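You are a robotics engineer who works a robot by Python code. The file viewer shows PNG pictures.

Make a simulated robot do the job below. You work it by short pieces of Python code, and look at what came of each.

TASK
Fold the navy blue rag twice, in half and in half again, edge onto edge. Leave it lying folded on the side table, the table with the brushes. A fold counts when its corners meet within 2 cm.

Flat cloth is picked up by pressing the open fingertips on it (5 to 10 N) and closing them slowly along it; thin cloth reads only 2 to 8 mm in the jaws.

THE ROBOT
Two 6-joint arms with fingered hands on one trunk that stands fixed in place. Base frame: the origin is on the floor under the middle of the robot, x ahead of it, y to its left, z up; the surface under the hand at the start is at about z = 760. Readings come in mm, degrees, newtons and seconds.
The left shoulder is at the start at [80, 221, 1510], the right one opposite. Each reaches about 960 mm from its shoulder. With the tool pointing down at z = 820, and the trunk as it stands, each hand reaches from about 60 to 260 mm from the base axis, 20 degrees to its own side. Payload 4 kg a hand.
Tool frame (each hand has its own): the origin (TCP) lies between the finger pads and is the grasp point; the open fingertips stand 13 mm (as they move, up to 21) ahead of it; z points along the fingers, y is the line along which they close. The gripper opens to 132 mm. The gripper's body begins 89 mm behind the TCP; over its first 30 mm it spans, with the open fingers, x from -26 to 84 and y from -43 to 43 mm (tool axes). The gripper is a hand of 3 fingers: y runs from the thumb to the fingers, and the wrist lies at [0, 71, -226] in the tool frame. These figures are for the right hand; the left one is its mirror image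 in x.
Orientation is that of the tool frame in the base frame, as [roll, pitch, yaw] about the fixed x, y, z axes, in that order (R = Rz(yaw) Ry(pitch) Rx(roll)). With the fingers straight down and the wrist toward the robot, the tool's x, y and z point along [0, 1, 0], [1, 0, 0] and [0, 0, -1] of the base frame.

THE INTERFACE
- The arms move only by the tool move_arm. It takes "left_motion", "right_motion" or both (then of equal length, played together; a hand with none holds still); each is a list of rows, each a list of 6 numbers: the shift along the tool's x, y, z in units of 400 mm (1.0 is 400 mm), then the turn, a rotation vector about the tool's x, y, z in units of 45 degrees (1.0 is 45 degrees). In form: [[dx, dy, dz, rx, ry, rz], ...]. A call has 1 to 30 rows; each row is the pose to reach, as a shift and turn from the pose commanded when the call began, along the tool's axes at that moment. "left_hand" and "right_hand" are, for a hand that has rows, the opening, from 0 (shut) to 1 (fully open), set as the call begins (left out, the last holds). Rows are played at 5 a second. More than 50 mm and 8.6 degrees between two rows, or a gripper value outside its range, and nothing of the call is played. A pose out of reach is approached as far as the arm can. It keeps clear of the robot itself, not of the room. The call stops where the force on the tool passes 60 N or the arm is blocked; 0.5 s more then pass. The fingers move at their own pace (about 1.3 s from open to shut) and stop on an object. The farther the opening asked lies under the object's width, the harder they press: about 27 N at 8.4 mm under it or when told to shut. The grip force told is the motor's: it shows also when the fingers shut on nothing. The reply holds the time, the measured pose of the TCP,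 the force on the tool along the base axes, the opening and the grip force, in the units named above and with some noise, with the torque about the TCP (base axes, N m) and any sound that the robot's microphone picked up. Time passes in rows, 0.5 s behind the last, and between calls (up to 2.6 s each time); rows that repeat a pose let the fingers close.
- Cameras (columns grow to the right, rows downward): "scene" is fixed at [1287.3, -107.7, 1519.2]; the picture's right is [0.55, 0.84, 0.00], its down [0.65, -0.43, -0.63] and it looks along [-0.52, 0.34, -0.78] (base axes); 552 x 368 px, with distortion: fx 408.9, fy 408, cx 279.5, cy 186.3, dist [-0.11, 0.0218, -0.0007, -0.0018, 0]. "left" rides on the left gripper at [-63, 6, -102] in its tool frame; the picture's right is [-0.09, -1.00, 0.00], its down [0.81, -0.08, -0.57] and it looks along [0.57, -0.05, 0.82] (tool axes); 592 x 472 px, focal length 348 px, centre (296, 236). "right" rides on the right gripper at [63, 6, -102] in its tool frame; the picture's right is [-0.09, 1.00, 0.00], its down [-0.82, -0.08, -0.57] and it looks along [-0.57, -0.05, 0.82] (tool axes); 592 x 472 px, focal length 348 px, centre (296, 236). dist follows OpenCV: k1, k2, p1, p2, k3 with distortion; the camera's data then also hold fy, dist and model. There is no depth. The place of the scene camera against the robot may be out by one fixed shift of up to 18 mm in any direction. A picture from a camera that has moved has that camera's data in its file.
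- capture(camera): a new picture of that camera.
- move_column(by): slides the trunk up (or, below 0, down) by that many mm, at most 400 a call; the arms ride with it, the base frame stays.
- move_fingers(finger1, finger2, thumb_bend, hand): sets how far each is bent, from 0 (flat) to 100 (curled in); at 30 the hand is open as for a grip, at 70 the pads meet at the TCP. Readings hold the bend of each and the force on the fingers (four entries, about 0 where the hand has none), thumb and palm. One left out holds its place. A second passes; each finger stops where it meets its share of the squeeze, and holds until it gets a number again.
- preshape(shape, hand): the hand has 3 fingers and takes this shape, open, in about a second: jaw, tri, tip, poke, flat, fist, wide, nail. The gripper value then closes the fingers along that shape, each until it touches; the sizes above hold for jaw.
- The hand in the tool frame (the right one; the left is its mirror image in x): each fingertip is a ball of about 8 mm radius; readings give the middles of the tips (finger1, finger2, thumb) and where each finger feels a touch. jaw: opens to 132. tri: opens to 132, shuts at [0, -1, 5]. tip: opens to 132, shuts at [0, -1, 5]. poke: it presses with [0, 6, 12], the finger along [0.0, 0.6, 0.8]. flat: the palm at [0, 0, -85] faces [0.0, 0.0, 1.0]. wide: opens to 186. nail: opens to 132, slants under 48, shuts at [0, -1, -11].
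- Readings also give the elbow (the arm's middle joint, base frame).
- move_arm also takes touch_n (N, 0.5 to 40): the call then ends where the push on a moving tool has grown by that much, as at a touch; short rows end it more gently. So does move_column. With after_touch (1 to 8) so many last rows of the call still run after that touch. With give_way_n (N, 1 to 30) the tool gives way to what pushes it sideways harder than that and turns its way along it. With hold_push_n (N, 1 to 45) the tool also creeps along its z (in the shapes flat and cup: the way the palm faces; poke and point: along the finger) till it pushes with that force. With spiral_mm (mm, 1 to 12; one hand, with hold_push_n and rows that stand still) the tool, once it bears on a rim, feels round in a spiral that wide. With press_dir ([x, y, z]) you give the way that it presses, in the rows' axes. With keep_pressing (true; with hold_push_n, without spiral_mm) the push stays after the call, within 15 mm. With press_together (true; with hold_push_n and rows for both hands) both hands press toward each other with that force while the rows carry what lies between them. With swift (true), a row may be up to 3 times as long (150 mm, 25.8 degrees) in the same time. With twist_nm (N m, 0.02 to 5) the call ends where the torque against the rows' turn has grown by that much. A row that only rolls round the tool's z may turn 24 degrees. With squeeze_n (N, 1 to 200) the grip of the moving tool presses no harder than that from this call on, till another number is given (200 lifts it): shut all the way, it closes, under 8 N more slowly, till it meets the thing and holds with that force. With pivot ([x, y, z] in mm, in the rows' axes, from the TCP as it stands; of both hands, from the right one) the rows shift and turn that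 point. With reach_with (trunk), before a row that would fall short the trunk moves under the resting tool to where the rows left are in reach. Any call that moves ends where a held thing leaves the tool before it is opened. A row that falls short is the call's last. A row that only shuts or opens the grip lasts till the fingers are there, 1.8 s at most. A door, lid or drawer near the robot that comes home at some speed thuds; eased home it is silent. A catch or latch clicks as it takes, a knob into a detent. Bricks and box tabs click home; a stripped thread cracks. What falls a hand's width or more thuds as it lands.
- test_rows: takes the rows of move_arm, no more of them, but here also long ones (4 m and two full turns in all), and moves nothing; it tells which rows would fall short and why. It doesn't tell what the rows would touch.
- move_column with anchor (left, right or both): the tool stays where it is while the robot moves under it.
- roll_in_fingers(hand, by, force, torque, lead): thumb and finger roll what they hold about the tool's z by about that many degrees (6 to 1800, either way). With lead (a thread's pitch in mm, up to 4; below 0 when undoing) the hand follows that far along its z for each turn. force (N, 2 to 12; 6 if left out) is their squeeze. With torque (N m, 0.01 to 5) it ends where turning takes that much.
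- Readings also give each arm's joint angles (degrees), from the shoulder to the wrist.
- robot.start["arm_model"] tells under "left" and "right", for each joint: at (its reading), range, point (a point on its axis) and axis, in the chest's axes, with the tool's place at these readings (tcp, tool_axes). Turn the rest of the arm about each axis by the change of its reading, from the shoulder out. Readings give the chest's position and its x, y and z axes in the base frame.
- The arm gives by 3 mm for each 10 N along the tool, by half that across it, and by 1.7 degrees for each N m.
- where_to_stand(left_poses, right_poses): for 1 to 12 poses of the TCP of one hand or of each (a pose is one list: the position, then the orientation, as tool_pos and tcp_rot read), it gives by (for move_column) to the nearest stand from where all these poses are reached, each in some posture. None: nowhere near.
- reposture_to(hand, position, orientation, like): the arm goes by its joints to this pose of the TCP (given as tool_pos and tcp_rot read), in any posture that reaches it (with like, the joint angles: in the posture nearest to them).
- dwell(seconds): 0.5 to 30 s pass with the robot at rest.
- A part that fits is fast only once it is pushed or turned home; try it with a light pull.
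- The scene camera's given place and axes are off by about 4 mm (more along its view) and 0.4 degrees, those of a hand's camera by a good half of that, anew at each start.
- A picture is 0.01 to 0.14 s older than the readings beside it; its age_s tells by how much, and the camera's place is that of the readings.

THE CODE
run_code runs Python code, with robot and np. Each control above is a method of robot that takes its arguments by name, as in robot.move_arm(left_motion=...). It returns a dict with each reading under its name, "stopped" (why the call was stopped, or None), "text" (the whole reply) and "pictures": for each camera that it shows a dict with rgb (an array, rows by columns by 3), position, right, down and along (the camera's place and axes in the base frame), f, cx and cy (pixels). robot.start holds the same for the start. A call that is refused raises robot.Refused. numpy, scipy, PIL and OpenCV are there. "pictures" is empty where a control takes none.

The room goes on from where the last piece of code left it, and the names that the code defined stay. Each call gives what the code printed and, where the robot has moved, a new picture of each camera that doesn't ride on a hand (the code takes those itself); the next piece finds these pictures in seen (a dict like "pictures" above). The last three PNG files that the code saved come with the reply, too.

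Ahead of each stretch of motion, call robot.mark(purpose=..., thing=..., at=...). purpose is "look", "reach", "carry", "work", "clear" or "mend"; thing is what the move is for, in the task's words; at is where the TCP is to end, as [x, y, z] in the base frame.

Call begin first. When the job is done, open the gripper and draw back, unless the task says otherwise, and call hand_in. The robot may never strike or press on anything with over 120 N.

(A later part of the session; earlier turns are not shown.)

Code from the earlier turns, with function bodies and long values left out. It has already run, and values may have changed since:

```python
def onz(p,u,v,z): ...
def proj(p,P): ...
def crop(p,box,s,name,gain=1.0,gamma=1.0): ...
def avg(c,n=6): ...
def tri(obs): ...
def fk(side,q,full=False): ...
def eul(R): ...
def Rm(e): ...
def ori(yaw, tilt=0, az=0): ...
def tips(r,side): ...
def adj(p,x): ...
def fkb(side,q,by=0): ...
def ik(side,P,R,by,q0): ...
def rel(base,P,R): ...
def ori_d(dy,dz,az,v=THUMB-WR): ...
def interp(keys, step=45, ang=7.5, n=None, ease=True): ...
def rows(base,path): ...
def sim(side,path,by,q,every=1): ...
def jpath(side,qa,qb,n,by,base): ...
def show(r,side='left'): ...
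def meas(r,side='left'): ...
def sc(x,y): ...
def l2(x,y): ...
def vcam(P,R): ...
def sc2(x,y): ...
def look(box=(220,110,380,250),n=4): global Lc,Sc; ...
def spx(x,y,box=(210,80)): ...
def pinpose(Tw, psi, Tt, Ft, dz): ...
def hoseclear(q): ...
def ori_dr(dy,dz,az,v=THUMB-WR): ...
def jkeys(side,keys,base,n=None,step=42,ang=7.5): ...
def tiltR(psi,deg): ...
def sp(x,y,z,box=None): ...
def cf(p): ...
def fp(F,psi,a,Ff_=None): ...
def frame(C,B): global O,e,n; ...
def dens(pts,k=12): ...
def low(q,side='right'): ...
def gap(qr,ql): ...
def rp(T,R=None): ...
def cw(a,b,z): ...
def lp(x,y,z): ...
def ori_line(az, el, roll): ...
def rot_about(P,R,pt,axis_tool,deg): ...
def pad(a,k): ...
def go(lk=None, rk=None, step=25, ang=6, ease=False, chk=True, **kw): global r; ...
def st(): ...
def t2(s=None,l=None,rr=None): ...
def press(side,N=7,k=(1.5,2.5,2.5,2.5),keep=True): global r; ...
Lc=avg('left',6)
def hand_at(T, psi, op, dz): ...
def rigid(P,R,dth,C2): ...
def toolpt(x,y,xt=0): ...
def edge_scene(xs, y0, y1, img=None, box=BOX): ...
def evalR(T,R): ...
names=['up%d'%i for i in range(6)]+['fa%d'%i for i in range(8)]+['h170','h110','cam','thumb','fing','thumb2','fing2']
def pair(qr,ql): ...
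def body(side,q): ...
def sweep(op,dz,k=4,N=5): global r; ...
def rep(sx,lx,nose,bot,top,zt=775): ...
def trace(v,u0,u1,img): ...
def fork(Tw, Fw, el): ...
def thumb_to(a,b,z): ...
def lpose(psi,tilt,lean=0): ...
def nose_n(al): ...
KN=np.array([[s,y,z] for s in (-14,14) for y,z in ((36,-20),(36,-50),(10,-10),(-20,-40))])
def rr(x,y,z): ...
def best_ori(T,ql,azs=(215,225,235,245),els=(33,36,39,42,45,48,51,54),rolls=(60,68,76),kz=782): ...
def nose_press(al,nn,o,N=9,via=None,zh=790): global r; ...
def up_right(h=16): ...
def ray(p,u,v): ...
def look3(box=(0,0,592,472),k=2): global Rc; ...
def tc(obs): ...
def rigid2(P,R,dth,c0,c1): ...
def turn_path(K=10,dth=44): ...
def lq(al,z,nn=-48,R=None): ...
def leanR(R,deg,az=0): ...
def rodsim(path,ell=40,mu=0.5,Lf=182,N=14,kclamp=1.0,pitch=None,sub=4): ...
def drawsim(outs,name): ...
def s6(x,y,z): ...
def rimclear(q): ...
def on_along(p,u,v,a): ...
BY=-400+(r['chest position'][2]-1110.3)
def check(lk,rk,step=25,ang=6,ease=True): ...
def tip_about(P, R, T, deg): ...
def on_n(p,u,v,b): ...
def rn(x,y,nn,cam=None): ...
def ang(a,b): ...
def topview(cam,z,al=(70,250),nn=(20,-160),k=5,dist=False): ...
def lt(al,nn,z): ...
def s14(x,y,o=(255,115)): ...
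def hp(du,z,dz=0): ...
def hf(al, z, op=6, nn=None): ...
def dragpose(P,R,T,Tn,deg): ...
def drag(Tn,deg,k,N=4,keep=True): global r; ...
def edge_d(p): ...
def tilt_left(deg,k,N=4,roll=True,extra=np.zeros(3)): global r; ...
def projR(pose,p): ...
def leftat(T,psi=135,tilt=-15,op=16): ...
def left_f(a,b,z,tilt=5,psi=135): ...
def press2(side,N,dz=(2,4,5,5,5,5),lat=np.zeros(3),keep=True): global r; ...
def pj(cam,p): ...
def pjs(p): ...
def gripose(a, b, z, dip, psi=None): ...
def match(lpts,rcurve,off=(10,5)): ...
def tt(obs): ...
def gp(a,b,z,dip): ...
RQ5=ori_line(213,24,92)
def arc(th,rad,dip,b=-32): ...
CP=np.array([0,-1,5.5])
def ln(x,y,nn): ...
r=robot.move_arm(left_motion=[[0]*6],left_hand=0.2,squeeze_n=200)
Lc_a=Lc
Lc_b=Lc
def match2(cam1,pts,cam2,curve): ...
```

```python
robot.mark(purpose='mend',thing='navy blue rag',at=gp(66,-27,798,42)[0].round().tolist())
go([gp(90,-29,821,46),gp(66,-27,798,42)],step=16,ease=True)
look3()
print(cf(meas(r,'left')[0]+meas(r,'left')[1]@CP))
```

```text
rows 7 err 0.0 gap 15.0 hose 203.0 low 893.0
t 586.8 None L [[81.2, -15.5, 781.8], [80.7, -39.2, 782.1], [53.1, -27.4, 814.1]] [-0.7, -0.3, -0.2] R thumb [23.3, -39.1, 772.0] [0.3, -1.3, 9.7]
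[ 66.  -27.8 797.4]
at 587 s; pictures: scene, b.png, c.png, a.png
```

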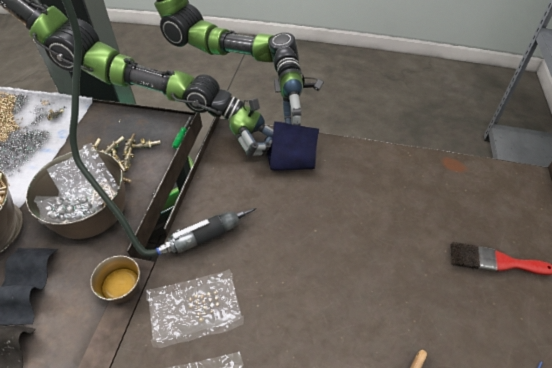

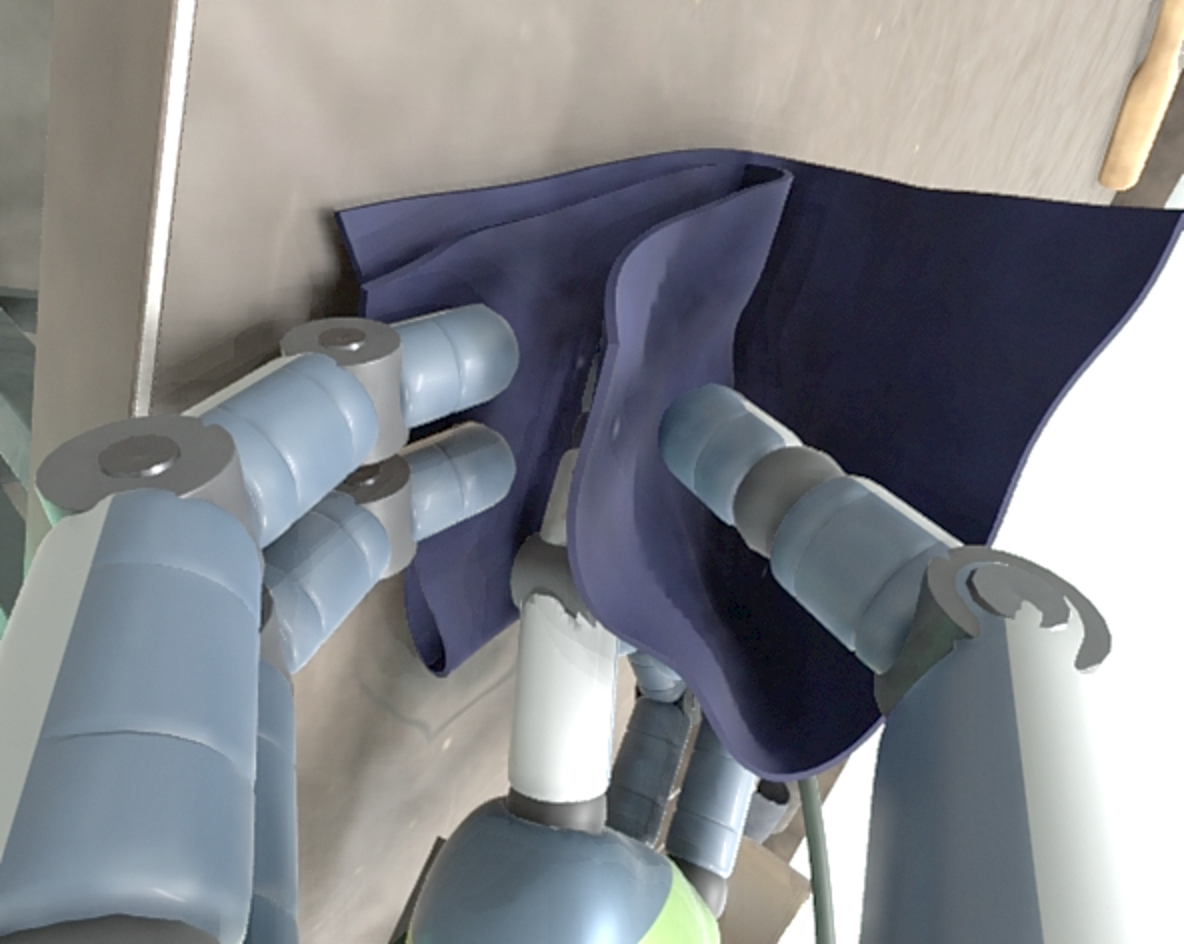

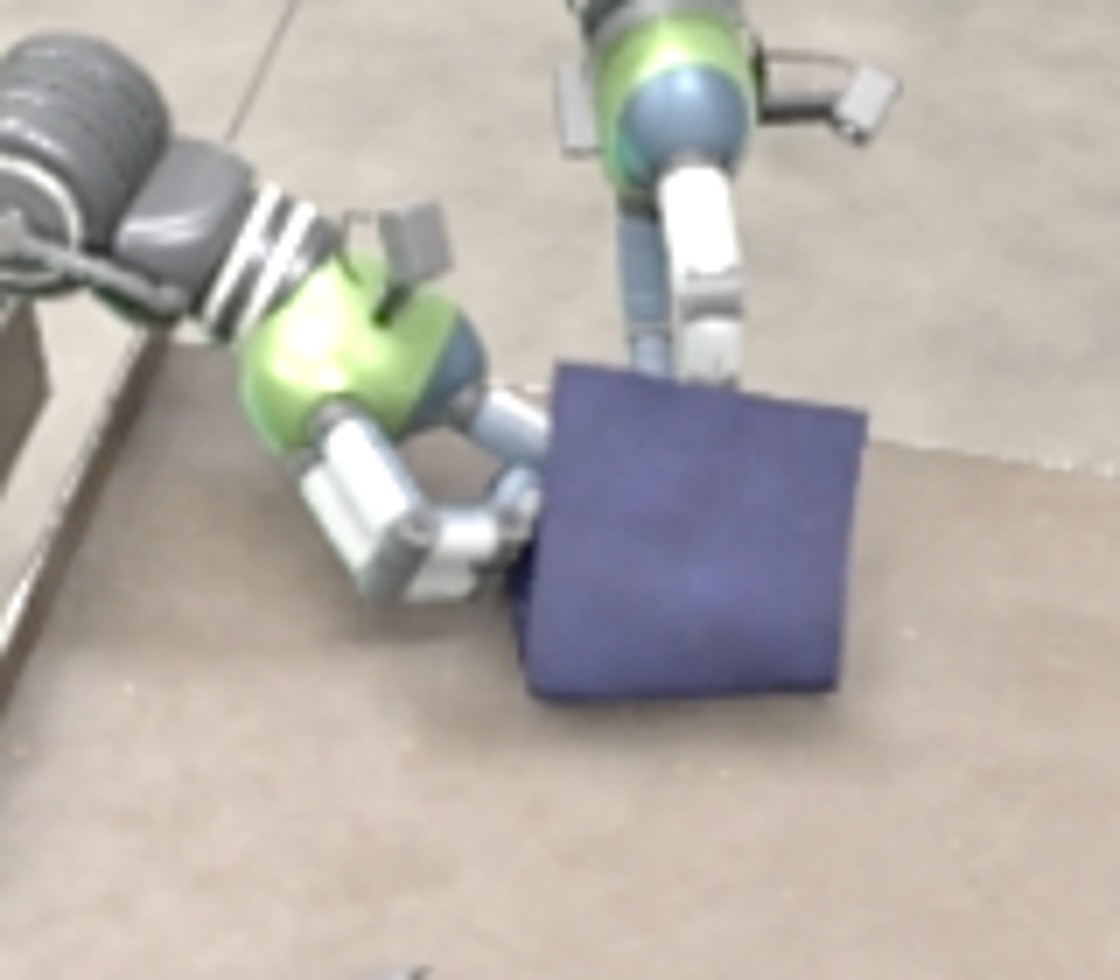

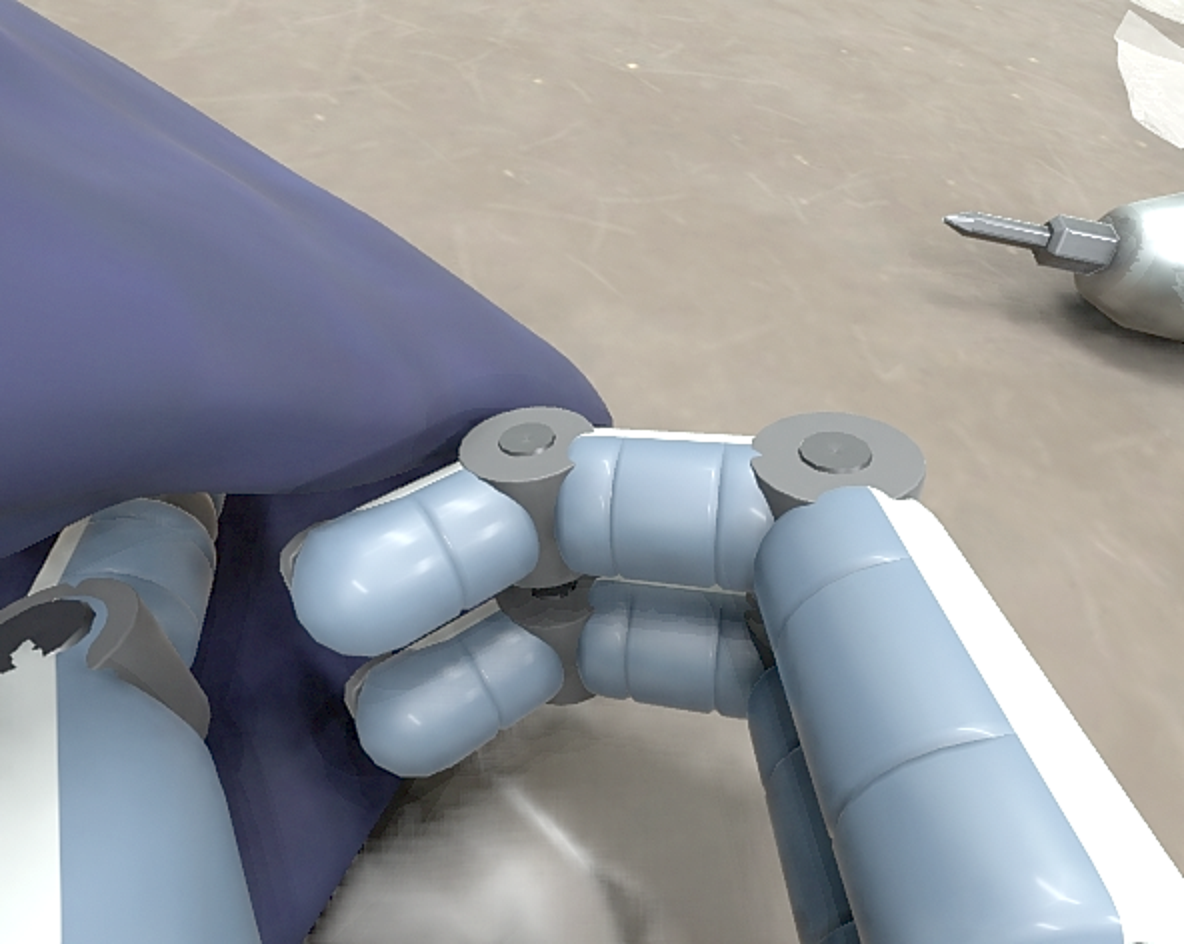

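```python
Lc_c=Lc
print('D',tt([(Lc,(610,345)),(Lc_b,(584,178))]))
print('free edge'); match2(Lc,[(790,176),(740,196),(690,214),(650,232),(625,254),(611,280),(608,315)],Lc_b,[(783,111),(730,114),(680,121),(640,129),(610,140),(595,150),(587,165),(584,178)])
print('end edge'); match2(Lc,[(610,345),(596,400),(580,460),(572,520),(578,585),(610,632)],Lc_b,[(584,178),(580,190),(570,235),(560,285),(557,330),(561,370),(575,400),(600,422),(630,450),(655,495),(680,530)])
crop(Lc,(240,60,440,320),5,'b.png',1.6,0.6)
```

```text
D ([74.7, -6.3, 804.8], [0.1, 0.1])
free edge
(790, 176) [-13.8   4.1 783. ] 5.8
(740, 196) [  8.4   2.2 783.5] 0.2
(690, 214) [ 27.5   1.1 784. ] 0.4
(650, 232) [ 4.01e+01 -5.00e-01  7.84e+02] 0.4
(625, 254) [ 52.1  -1.5 788. ] 0.3
(611, 280) [ 62.7  -2.2 794. ] 0.6
(608, 315) [ 70.6  -4.1 800.5] 0.5
end edge
(610, 345) [ 74.3  -6.5 804.5] 0.4
(596, 400) [ 76.8 -14.7 805. ] 0.5
(580, 460) [ 78.  -25.8 804. ] 0.4
(572, 520) [ 79.1 -37.4 804.5] 0.0
(578, 585) [ 79.2 -50.4 807.5] 0.2
(610, 632) [ 78.7 -56.4 815.5] 0.4
at 587 s; pictures: b.png
```

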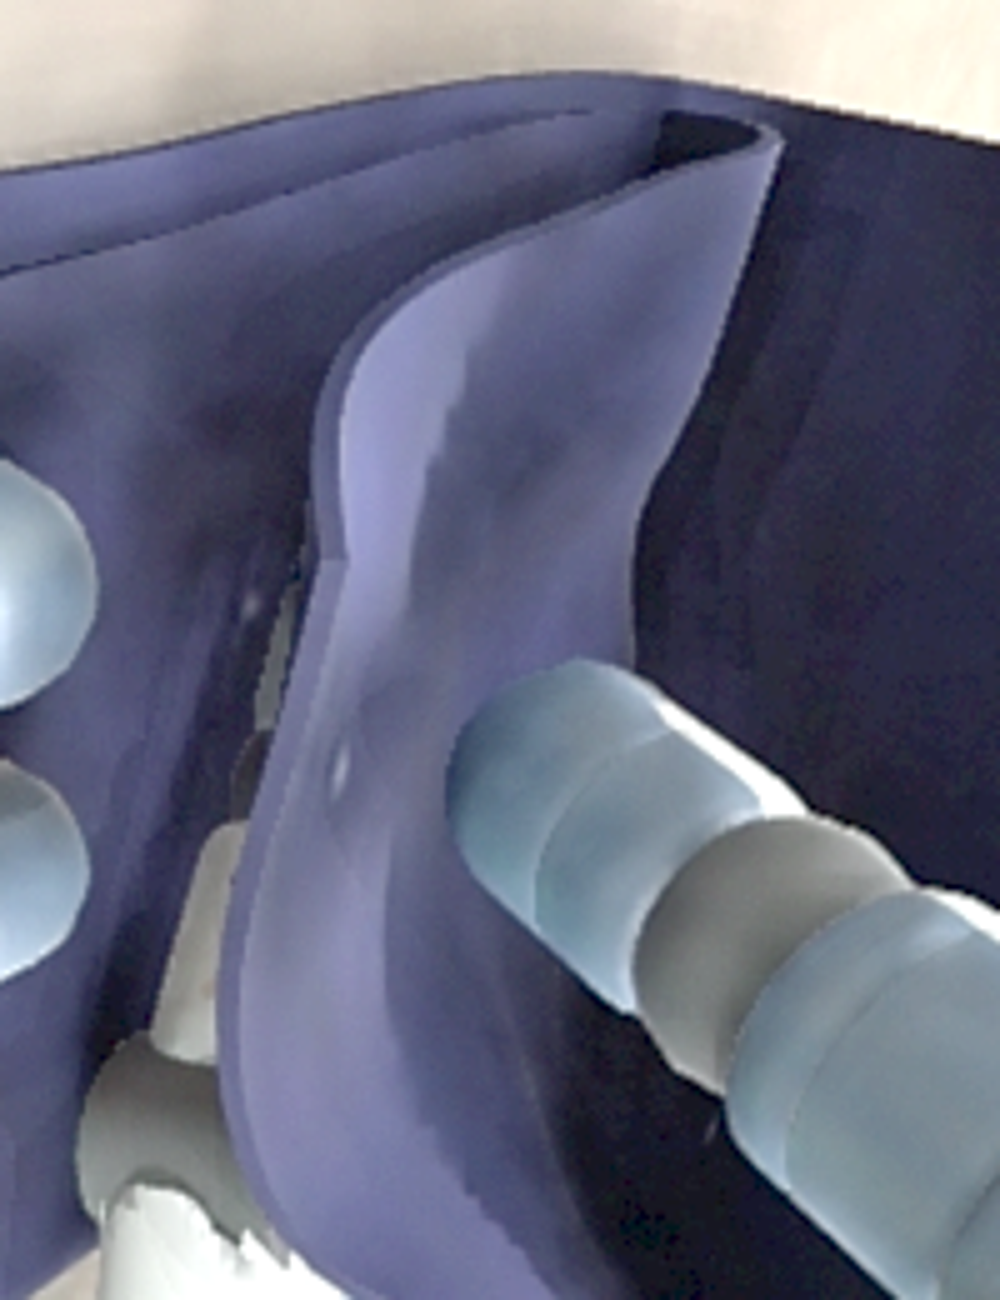

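```python
robot.mark(purpose='mend',thing='navy blue rag',at=gp(63,-27,795.5,40)[0].round().tolist())
b=meas(r,'left'); T=gp(63,-27,795.5,40)
r=robot.move_arm(left_motion=rows(b,[T]*5),left_hand=0,squeeze_n=10); show(r); st()
look3()
```

```text
t 588.3 stopped None
  tool_pos [689.3, 354.1, 797.2]
  tcp_rot [-130.0, 0.0, -115.9]
  contact_force [-0.5, 0.7, 0.6]
  grip_width 0.0
  finger_force 9.5
  finger forces [0.1, 0.0, 0.0, 0.0, 0.0, 0.0]
  fingertips [[-11.8, 6.2, 5.2], [12.1, 5.6, 7.0], [-0.2, -8.0, 5.0]]
  joint angles [28.9, 13.8, 0.0, 82.4, 85.6, -54.9, 97.4]
  elbow [189.6, 279.1, 891.8]
  tips [[694.5, 364.7, 789.1], [685.6, 342.4, 788.4], [697.5, 350.4, 800.1]] chest [1.8, 1.7, 1244.4]
["left joints allow a turn about the tool's z of: [300.0, -50.0]"]
t 588.3 None L [[68.4, -14.9, 789.1], [66.7, -38.8, 788.4], [59.5, -26.5, 800.1]] [-0.5, 0.7, 0.6] R thumb [23.4, -39.0, 772.0] [-1.3, -0.7, 9.6]
at 589 s; pictures: scene, b.png, c.png, a.png
```

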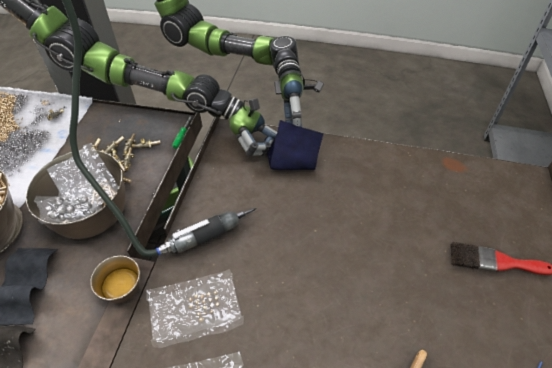

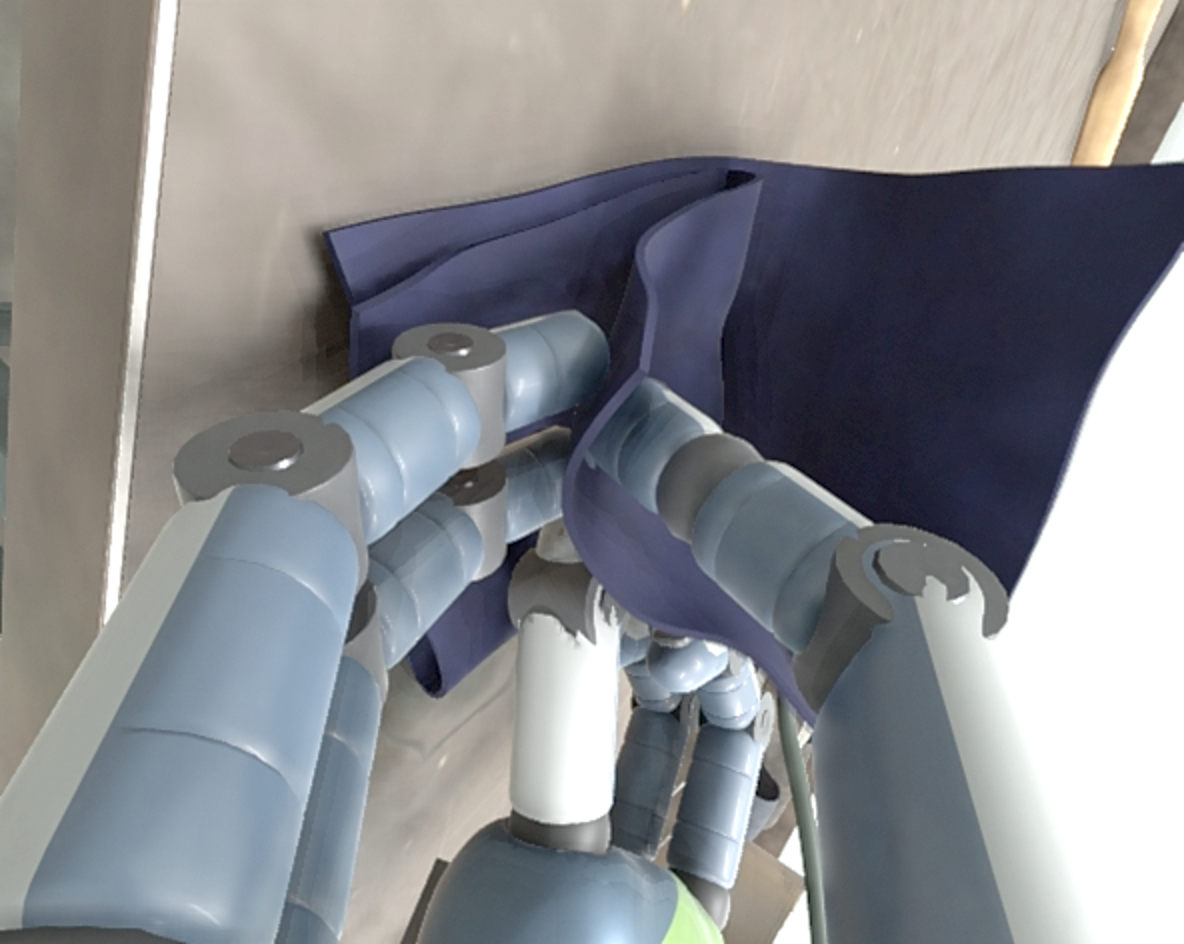

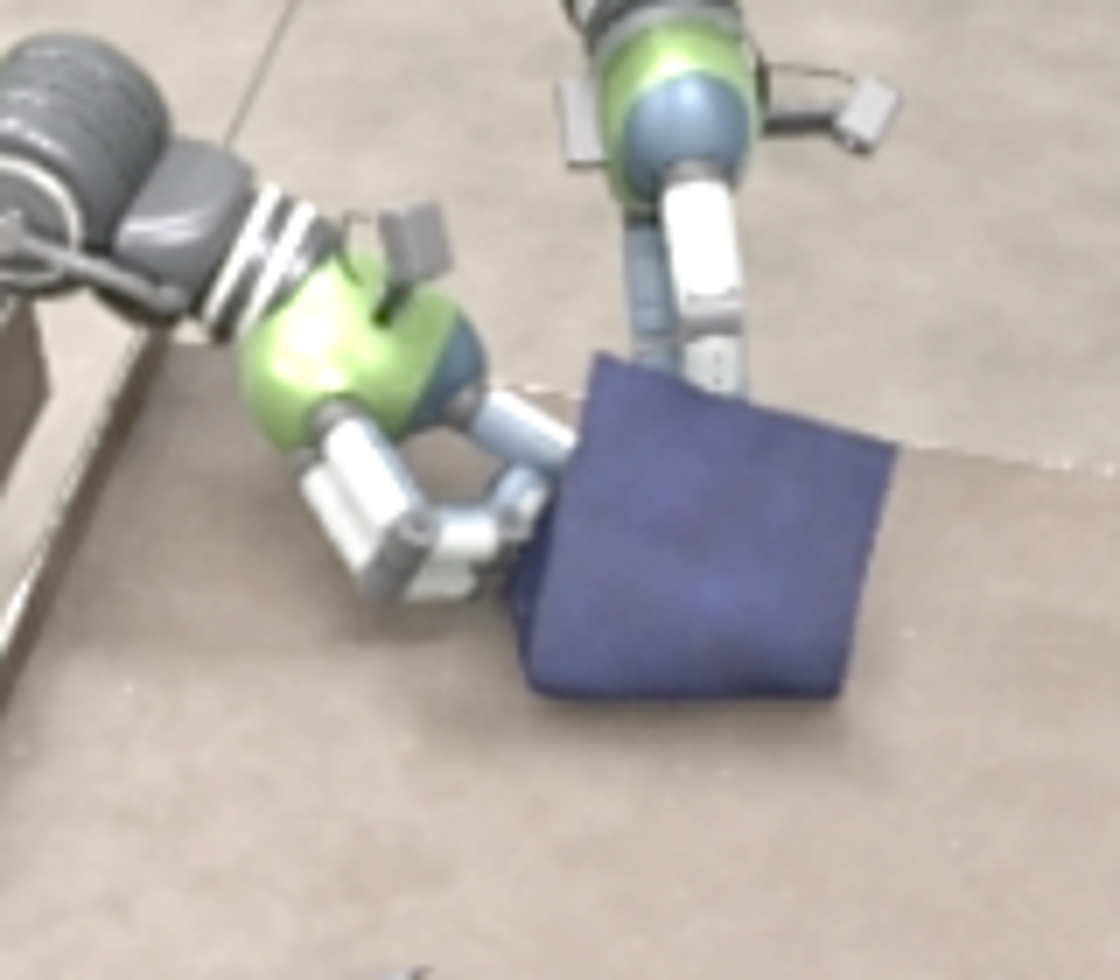

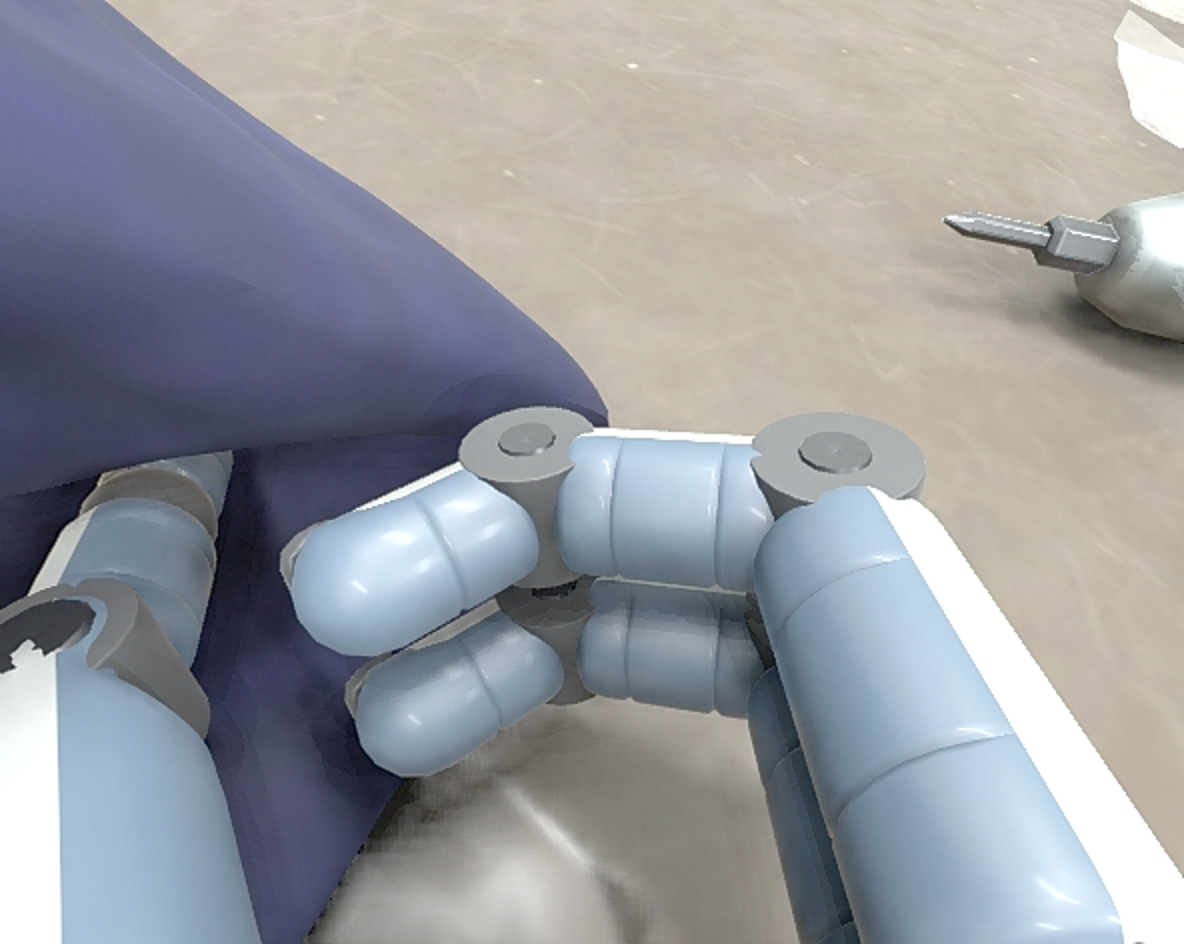

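```python
print([cf(t).tolist() for t in tips(r,'right')])
c,rad=body('right',np.array(r['right_joint angles']))
for nm,ci,ri in zip(names,c,rad): 
    if cf(ci)[1]>-200: print(nm,cf(ci).round().tolist(),ri)
for T,R in [((0,-36,772),RQ5),((0,-36,772),ori_line(205,24,92)),((0,-36,772),ori_line(200,24,92)),((0,-36,772),ori_line(205,26,80))]:
    P,Rr=rp(cw(*T),R); q,e1=ik('right',P,Rr,BY,np.array(r['right_joint angles'])); ql,_=ik('left',*gp(-25,-27,875,20),BY,np.array(r['left_joint angles']))
    c,rad=body('right',q); print(T,round(e1,1),pair(q,ql)[:2],low(q),rimclear(q),hoseclear(q)[0],[(nm,cf(ci).round().tolist()) for nm,ci in zip(names,c) if nm.startswith(('f','thumb'))])
print(KN)
```

```text
[[38.6, -98.0, 810.5], [42.8, -106.0, 788.8], [23.4, -39.0, 772.0]]
h170 [126.0, -197.0, 850.0] 45
h110 [88.0, -148.0, 824.0] 45
cam [67.0, -128.0, 880.0] 25
thumb [26.0, -40.0, 769.0] 10
fing [7.0, -138.0, 804.0] 28
thumb2 [55.0, -72.0, 787.0] 13
fing2 [35.0, -156.0, 816.0] 28
(0, -36, 772) 0.0 (39, 'cam') 908 43 182 [('fa0', [256.0, -547.0, 996.0]), ('fa1', [238.0, -504.0, 980.0]), ('fa2', [220.0, -462.0, 964.0]), ('fa3', [202.0, -419.0, 947.0]), ('fa4', [184.0, -376.0, 931.0]), ('fa5', [165.0, -334.0, 915.0]), ('fa6', [147.0, -291.0, 899.0]), ('fa7', [129.0, -248.0, 883.0]), ('thumb', [0.0, -36.0, 772.0]), ('fing', [-18.0, -134.0, 808.0]), ('thumb2', [30.0, -67.0, 790.0]), ('fing2', [10.0, -152.0, 820.0])]
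(0, -36, 772) 0.0 (29, 'cam') 922 45 200 [('fa0', [266.0, -527.0, 1015.0]), ('fa1', [250.0, -484.0, 996.0]), ('fa2', [235.0, -441.0, 977.0]), ('fa3', [219.0, -399.0, 958.0]), ('fa4', [204.0, -356.0, 940.0]), ('fa5', [188.0, -314.0, 920.0]), ('fa6', [173.0, -271.0, 902.0]), ('fa7', [157.0, -228.0, 883.0]), ('thumb', [0.0, -36.0, 772.0]), ('fing', [-4.0, -135.0, 808.0]), ('thumb2', [34.0, -63.0, 790.0]), ('fing2', [26.0, -149.0, 820.0])]
(0, -36, 772) 2.4 (23, 'cam') 940 48 203 [('fa0', [269.0, -508.0, 1039.0]), ('fa1', [256.0, -466.0, 1017.0]), ('fa2', [242.0, -425.0, 995.0]), ('fa3', [228.0, -383.0, 973.0]), ('fa4', [214.0, -341.0, 950.0]), ('fa5', [201.0, -300.0, 928.0]), ('fa6', [187.0, -258.0, 906.0]), ('fa7', [173.0, -216.0, 884.0]), ('thumb', [1.0, -38.0, 773.0]), ('fing', [5.0, -137.0, 809.0]), ('thumb2', [37.0, -62.0, 792.0]), ('fing2', [36.0, -148.0, 822.0])]
(0, -36, 772) 0.0 (35, 'thumb2') 925 54 197 [('fa0', [265.0, -526.0, 1016.0]), ('fa1', [249.0, -483.0, 998.0]), ('fa2', [233.0, -440.0, 980.0]), ('fa3', [218.0, -397.0, 963.0]), ('fa4', [202.0, -354.0, 945.0]), ('fa5', [186.0, -311.0, 927.0]), ('fa6', [170.0, -268.0, 909.0]), ('fa7', [155.0, -225.0, 891.0]), ('thumb', [0.0, -36.0, 772.0]), ('fing', [-0.0, -138.0, 798.0]), ('thumb2', [33.0, -62.0, 794.0]), ('fing2', [28.0, -151.0, 814.0])]
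[[-14  36 -20]
 [-14  36 -50]
 [-14  10 -10]
 [-14 -20 -40]
 [ 14  36 -20]
 [ 14  36 -50]
 [ 14  10 -10]
 [ 14 -20 -40]]
at 589 s; pictures: none, as the robot has not moved
```

```python
robot.mark(purpose='mend',thing='navy blue rag',at=gp(16,-27,847,32)[0].round().tolist())
go([gp(52,-27,822,37),gp(16,-27,847,32)],step=14,ease=True)
look3()
```

```text
rows 8 err 0.0 gap 14.0 hose 203.0 low 892.0
t 591.0 None L [[17.7, -13.6, 841.0], [18.9, -37.4, 842.2], [12.6, -25.3, 853.1]] [-0.4, -0.4, -0.1] R thumb [23.3, -39.0, 772.0] [-0.1, -0.7, 9.2]
at 591 s; pictures: scene, b.png, c.png, a.png
```

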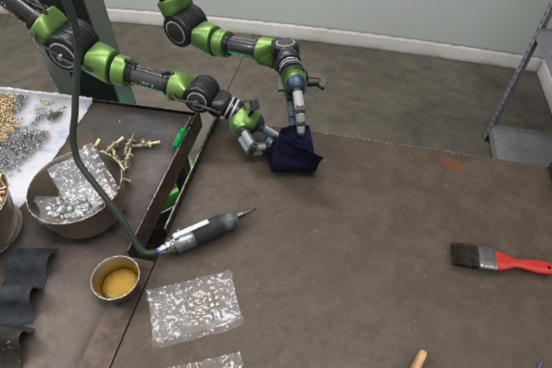

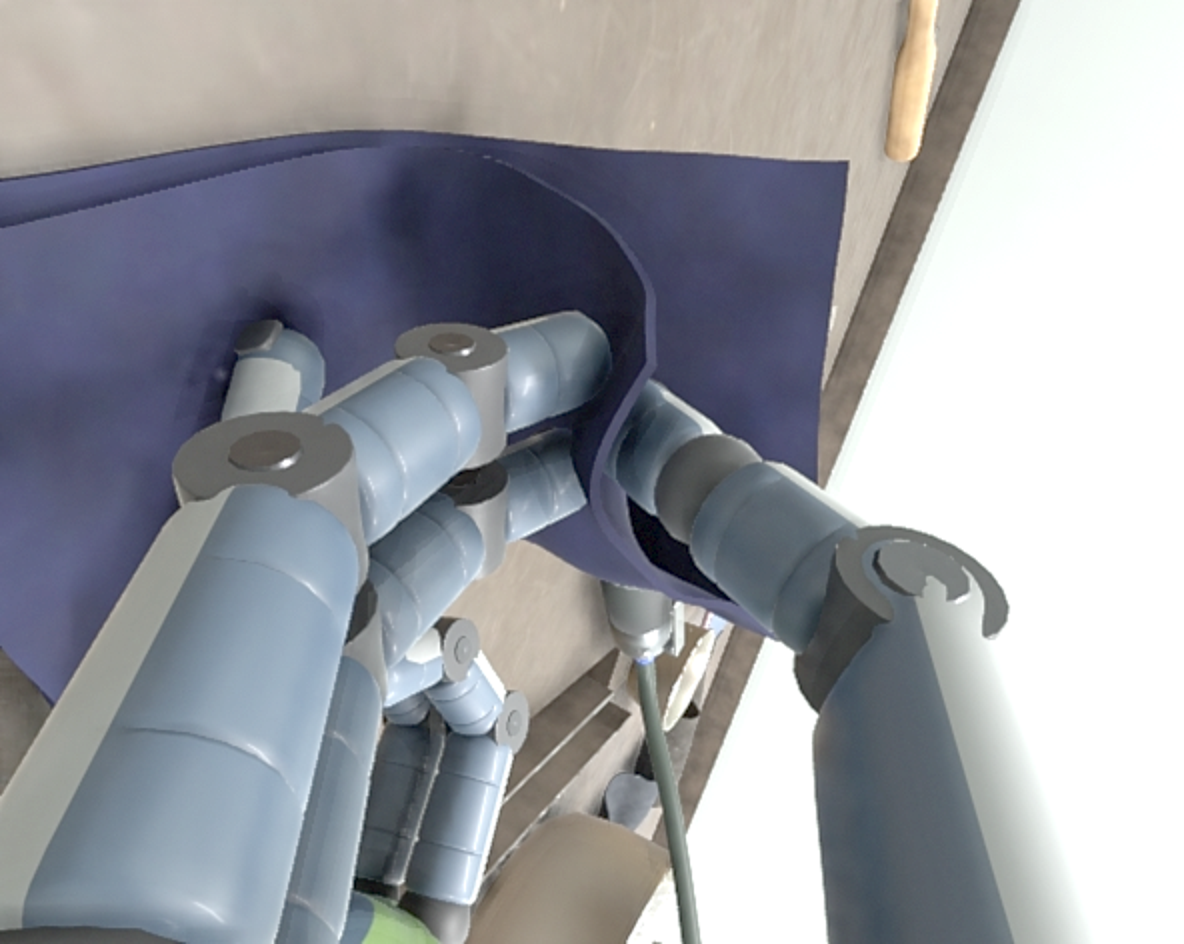

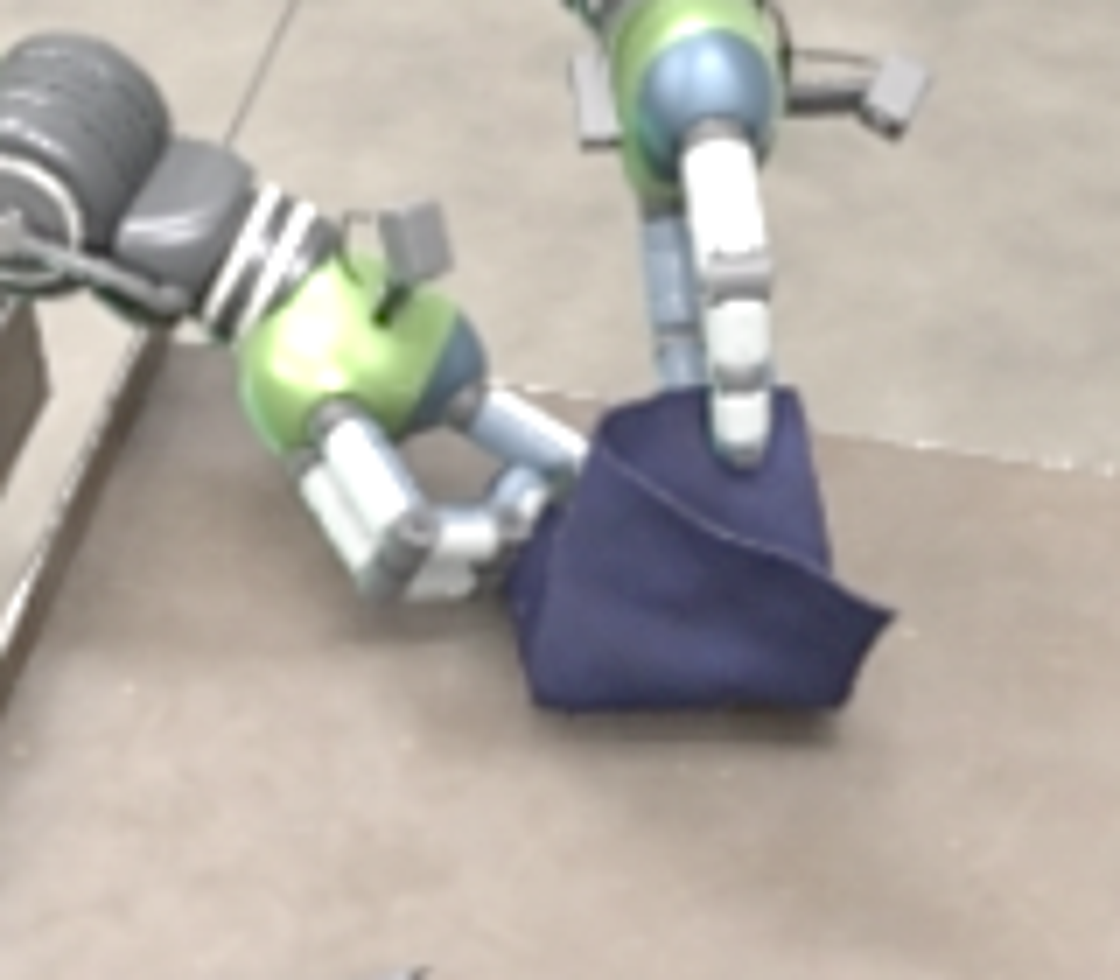

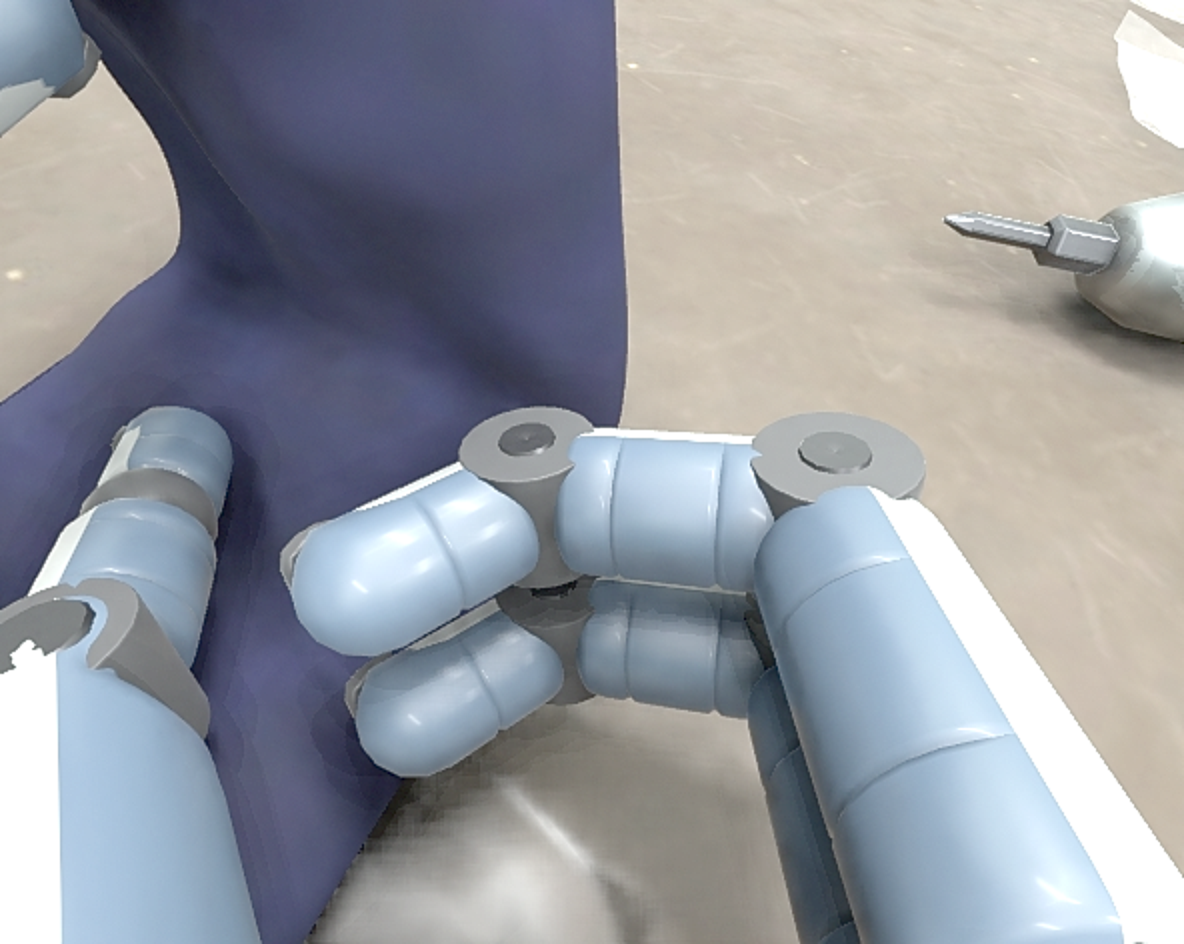

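```python
for p in [(180,255),(250,285),(330,320),(420,360),(520,395),(620,410)]: print(p,rr(p[0]+9,p[1]+3,768),rr(p[0]+9,p[1]+3,775))
for p in [(350,147),(400,146),(450,148),(490,157),(400,200),(400,260)]: print(p,lp(*p,768),lp(*p,775),ln(*p,1))
print('C',t2(s=(895,612),l=(848,161)))
```

```text
(180, 255) [-19.    7.4 768. ] [-1.38e+01 -6.00e-01  7.75e+02]
(250, 285) [-20.5 -11.6 768. ] [-15.3 -18.4 775. ]
(330, 320) [-22.1 -32.9 768. ] [-16.8 -38.4 775. ]
(420, 360) [-23.7 -56.1 768. ] [-18.3 -60.2 775. ]
(520, 395) [-27.7 -79.6 768. ] [-22.  -82.3 775. ]
(620, 410) [ -36.9 -100.1  768. ] [ -30.6 -101.6  775. ]
(350, 147) [ -5.5   3.4 768. ] [7.00e-01 5.20e+00 7.75e+02] [-13.5   1.  758.9]
(400, 146) [-20.5   2.1 768. ] [-13.5   4.  775. ] [-24.5   1.  763.9]
(450, 148) [-3.79e+01 -1.00e-01  7.68e+02] [-30.    1.9 775. ] [-33.6   1.  771.8]
(490, 157) [-54.2  -4.  768. ] [-45.4  -1.8 775. ] [-34.3   1.  783.8]
(400, 200) [-19.4 -10.  768. ] [-12.5  -7.4 775. ] [ 10.4   1.  798. ]
(400, 260) [-18.1 -24.5 768. ] [-11.3 -21.1 775. ] [ 34.3   1.  821.4]
C ([-78.5, 8.8, 857.7], 0.2)
at 591 s; pictures: none, as the robot has not moved
```

```python
RQ6=ori_line(206,25,86)
robot.mark(purpose='mend',thing='navy blue rag',at=rp(cw(-3,-33,773),RQ6)[0].round().tolist())
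go(None,[rp(cw(21,-38,785),RQ5),rp(cw(3,-34,784),RQ6),rp(cw(-3,-33,779),RQ6)],step=12,ease=True)
look3()
```

```text
rows 6 err 0.0 gap 11.0 hose 194.0 low 895.0
t 592.6 None L [[17.7, -13.7, 840.7], [18.8, -37.5, 841.9], [12.6, -25.4, 852.8]] [0.8, 0.3, 0.3] R thumb [-2.5, -33.6, 772.4] [-0.4, 0.8, 3.5]
at 593 s; pictures: scene, b.png, c.png, a.png
```

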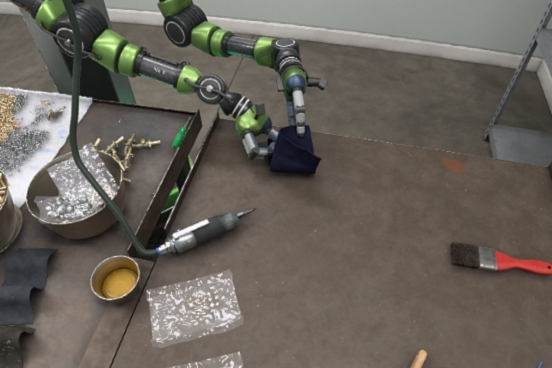

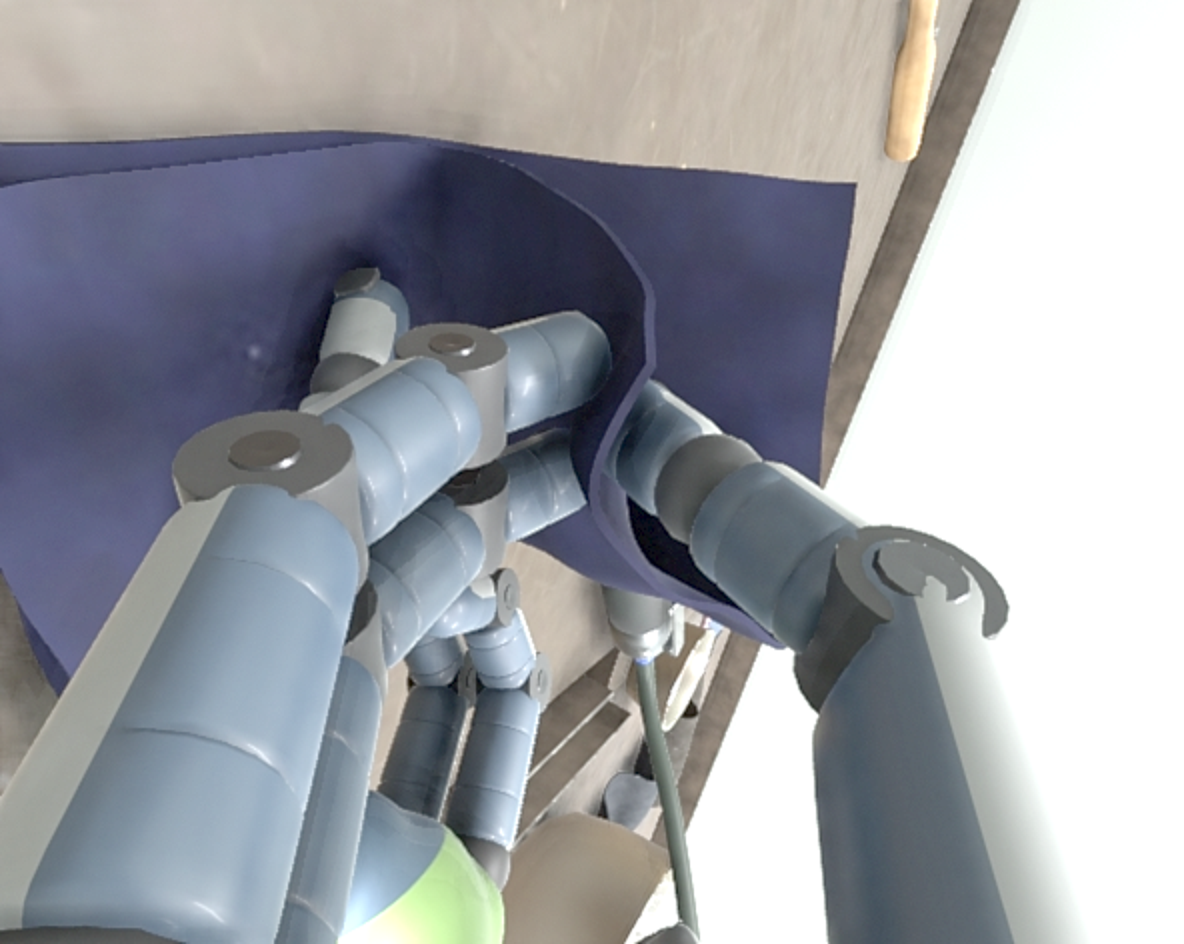

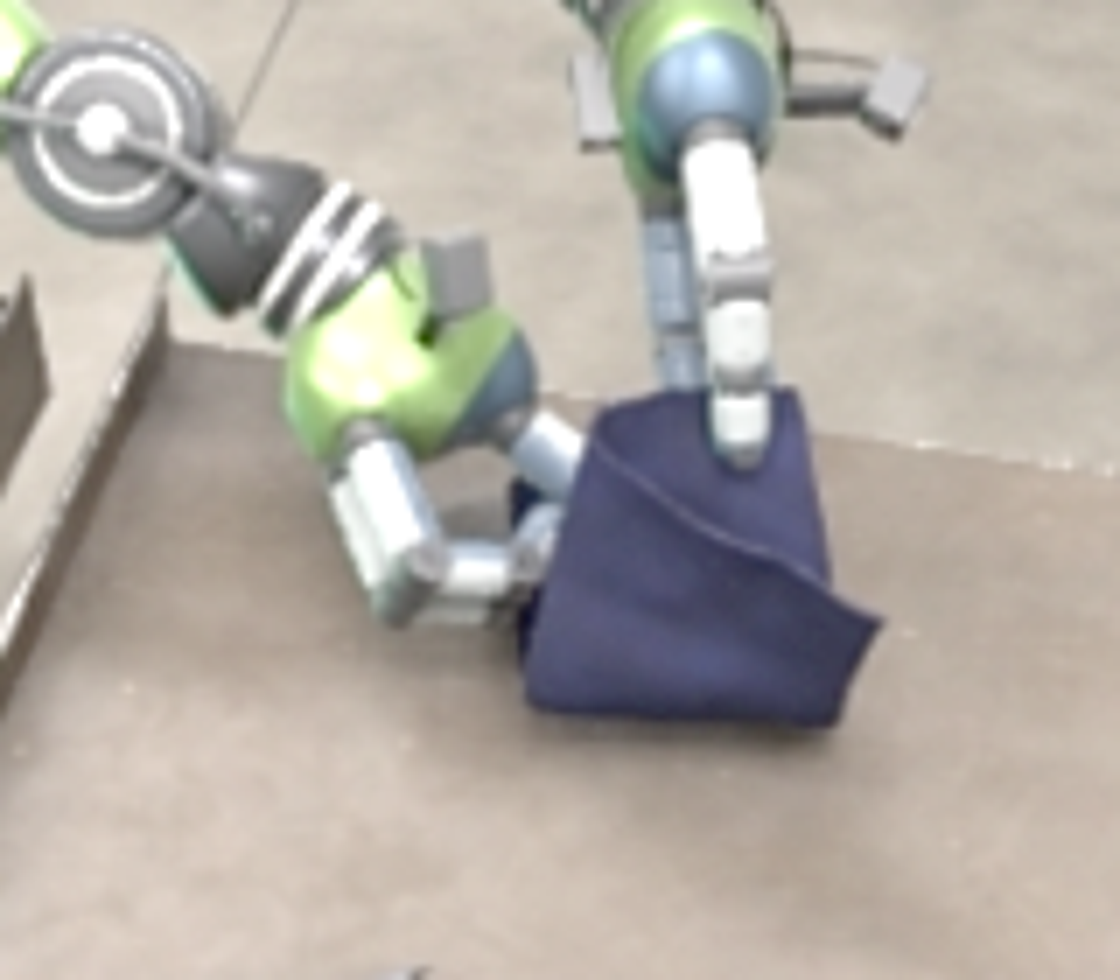

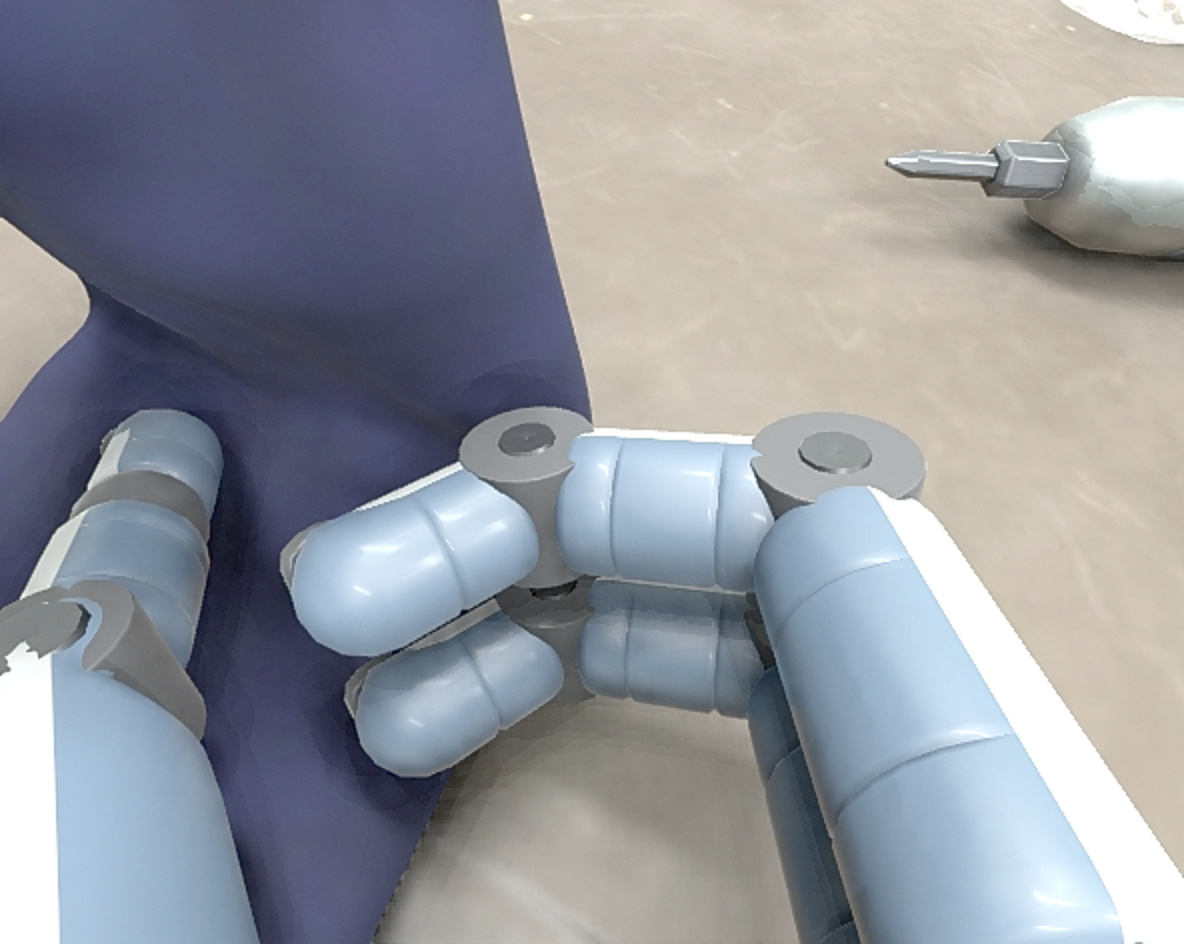

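```python
robot.mark(purpose='mend',thing='navy blue rag',at=gp(-24,-27,848,20)[0].round().tolist())
press('right',10,k=(1,2,2,2))
go([gp(-6,-27,849,25),gp(-24,-27,848,20)],step=12,ease=True)
look3()
```

```text
t 593.6 None L [[17.7, -13.9, 840.9], [18.9, -37.7, 842.1], [12.6, -25.5, 853.0]] [-0.2, 0.8, 0.0] R thumb [-4.0, -32.9, 772.6] [-1.2, -1.5, 9.4]
rows 6 err 0.0 gap 14.0 hose 193.0 low 930.0
t 595.5 None L [[-23.4, -15.0, 843.4], [-22.0, -38.8, 844.2], [-26.0, -26.7, 856.2]] [-0.1, 0.7, 0.5] R thumb [-4.3, -32.6, 772.4] [-1.3, -0.8, 9.2]
at 596 s; pictures: scene, b.png, c.png, a.png
```

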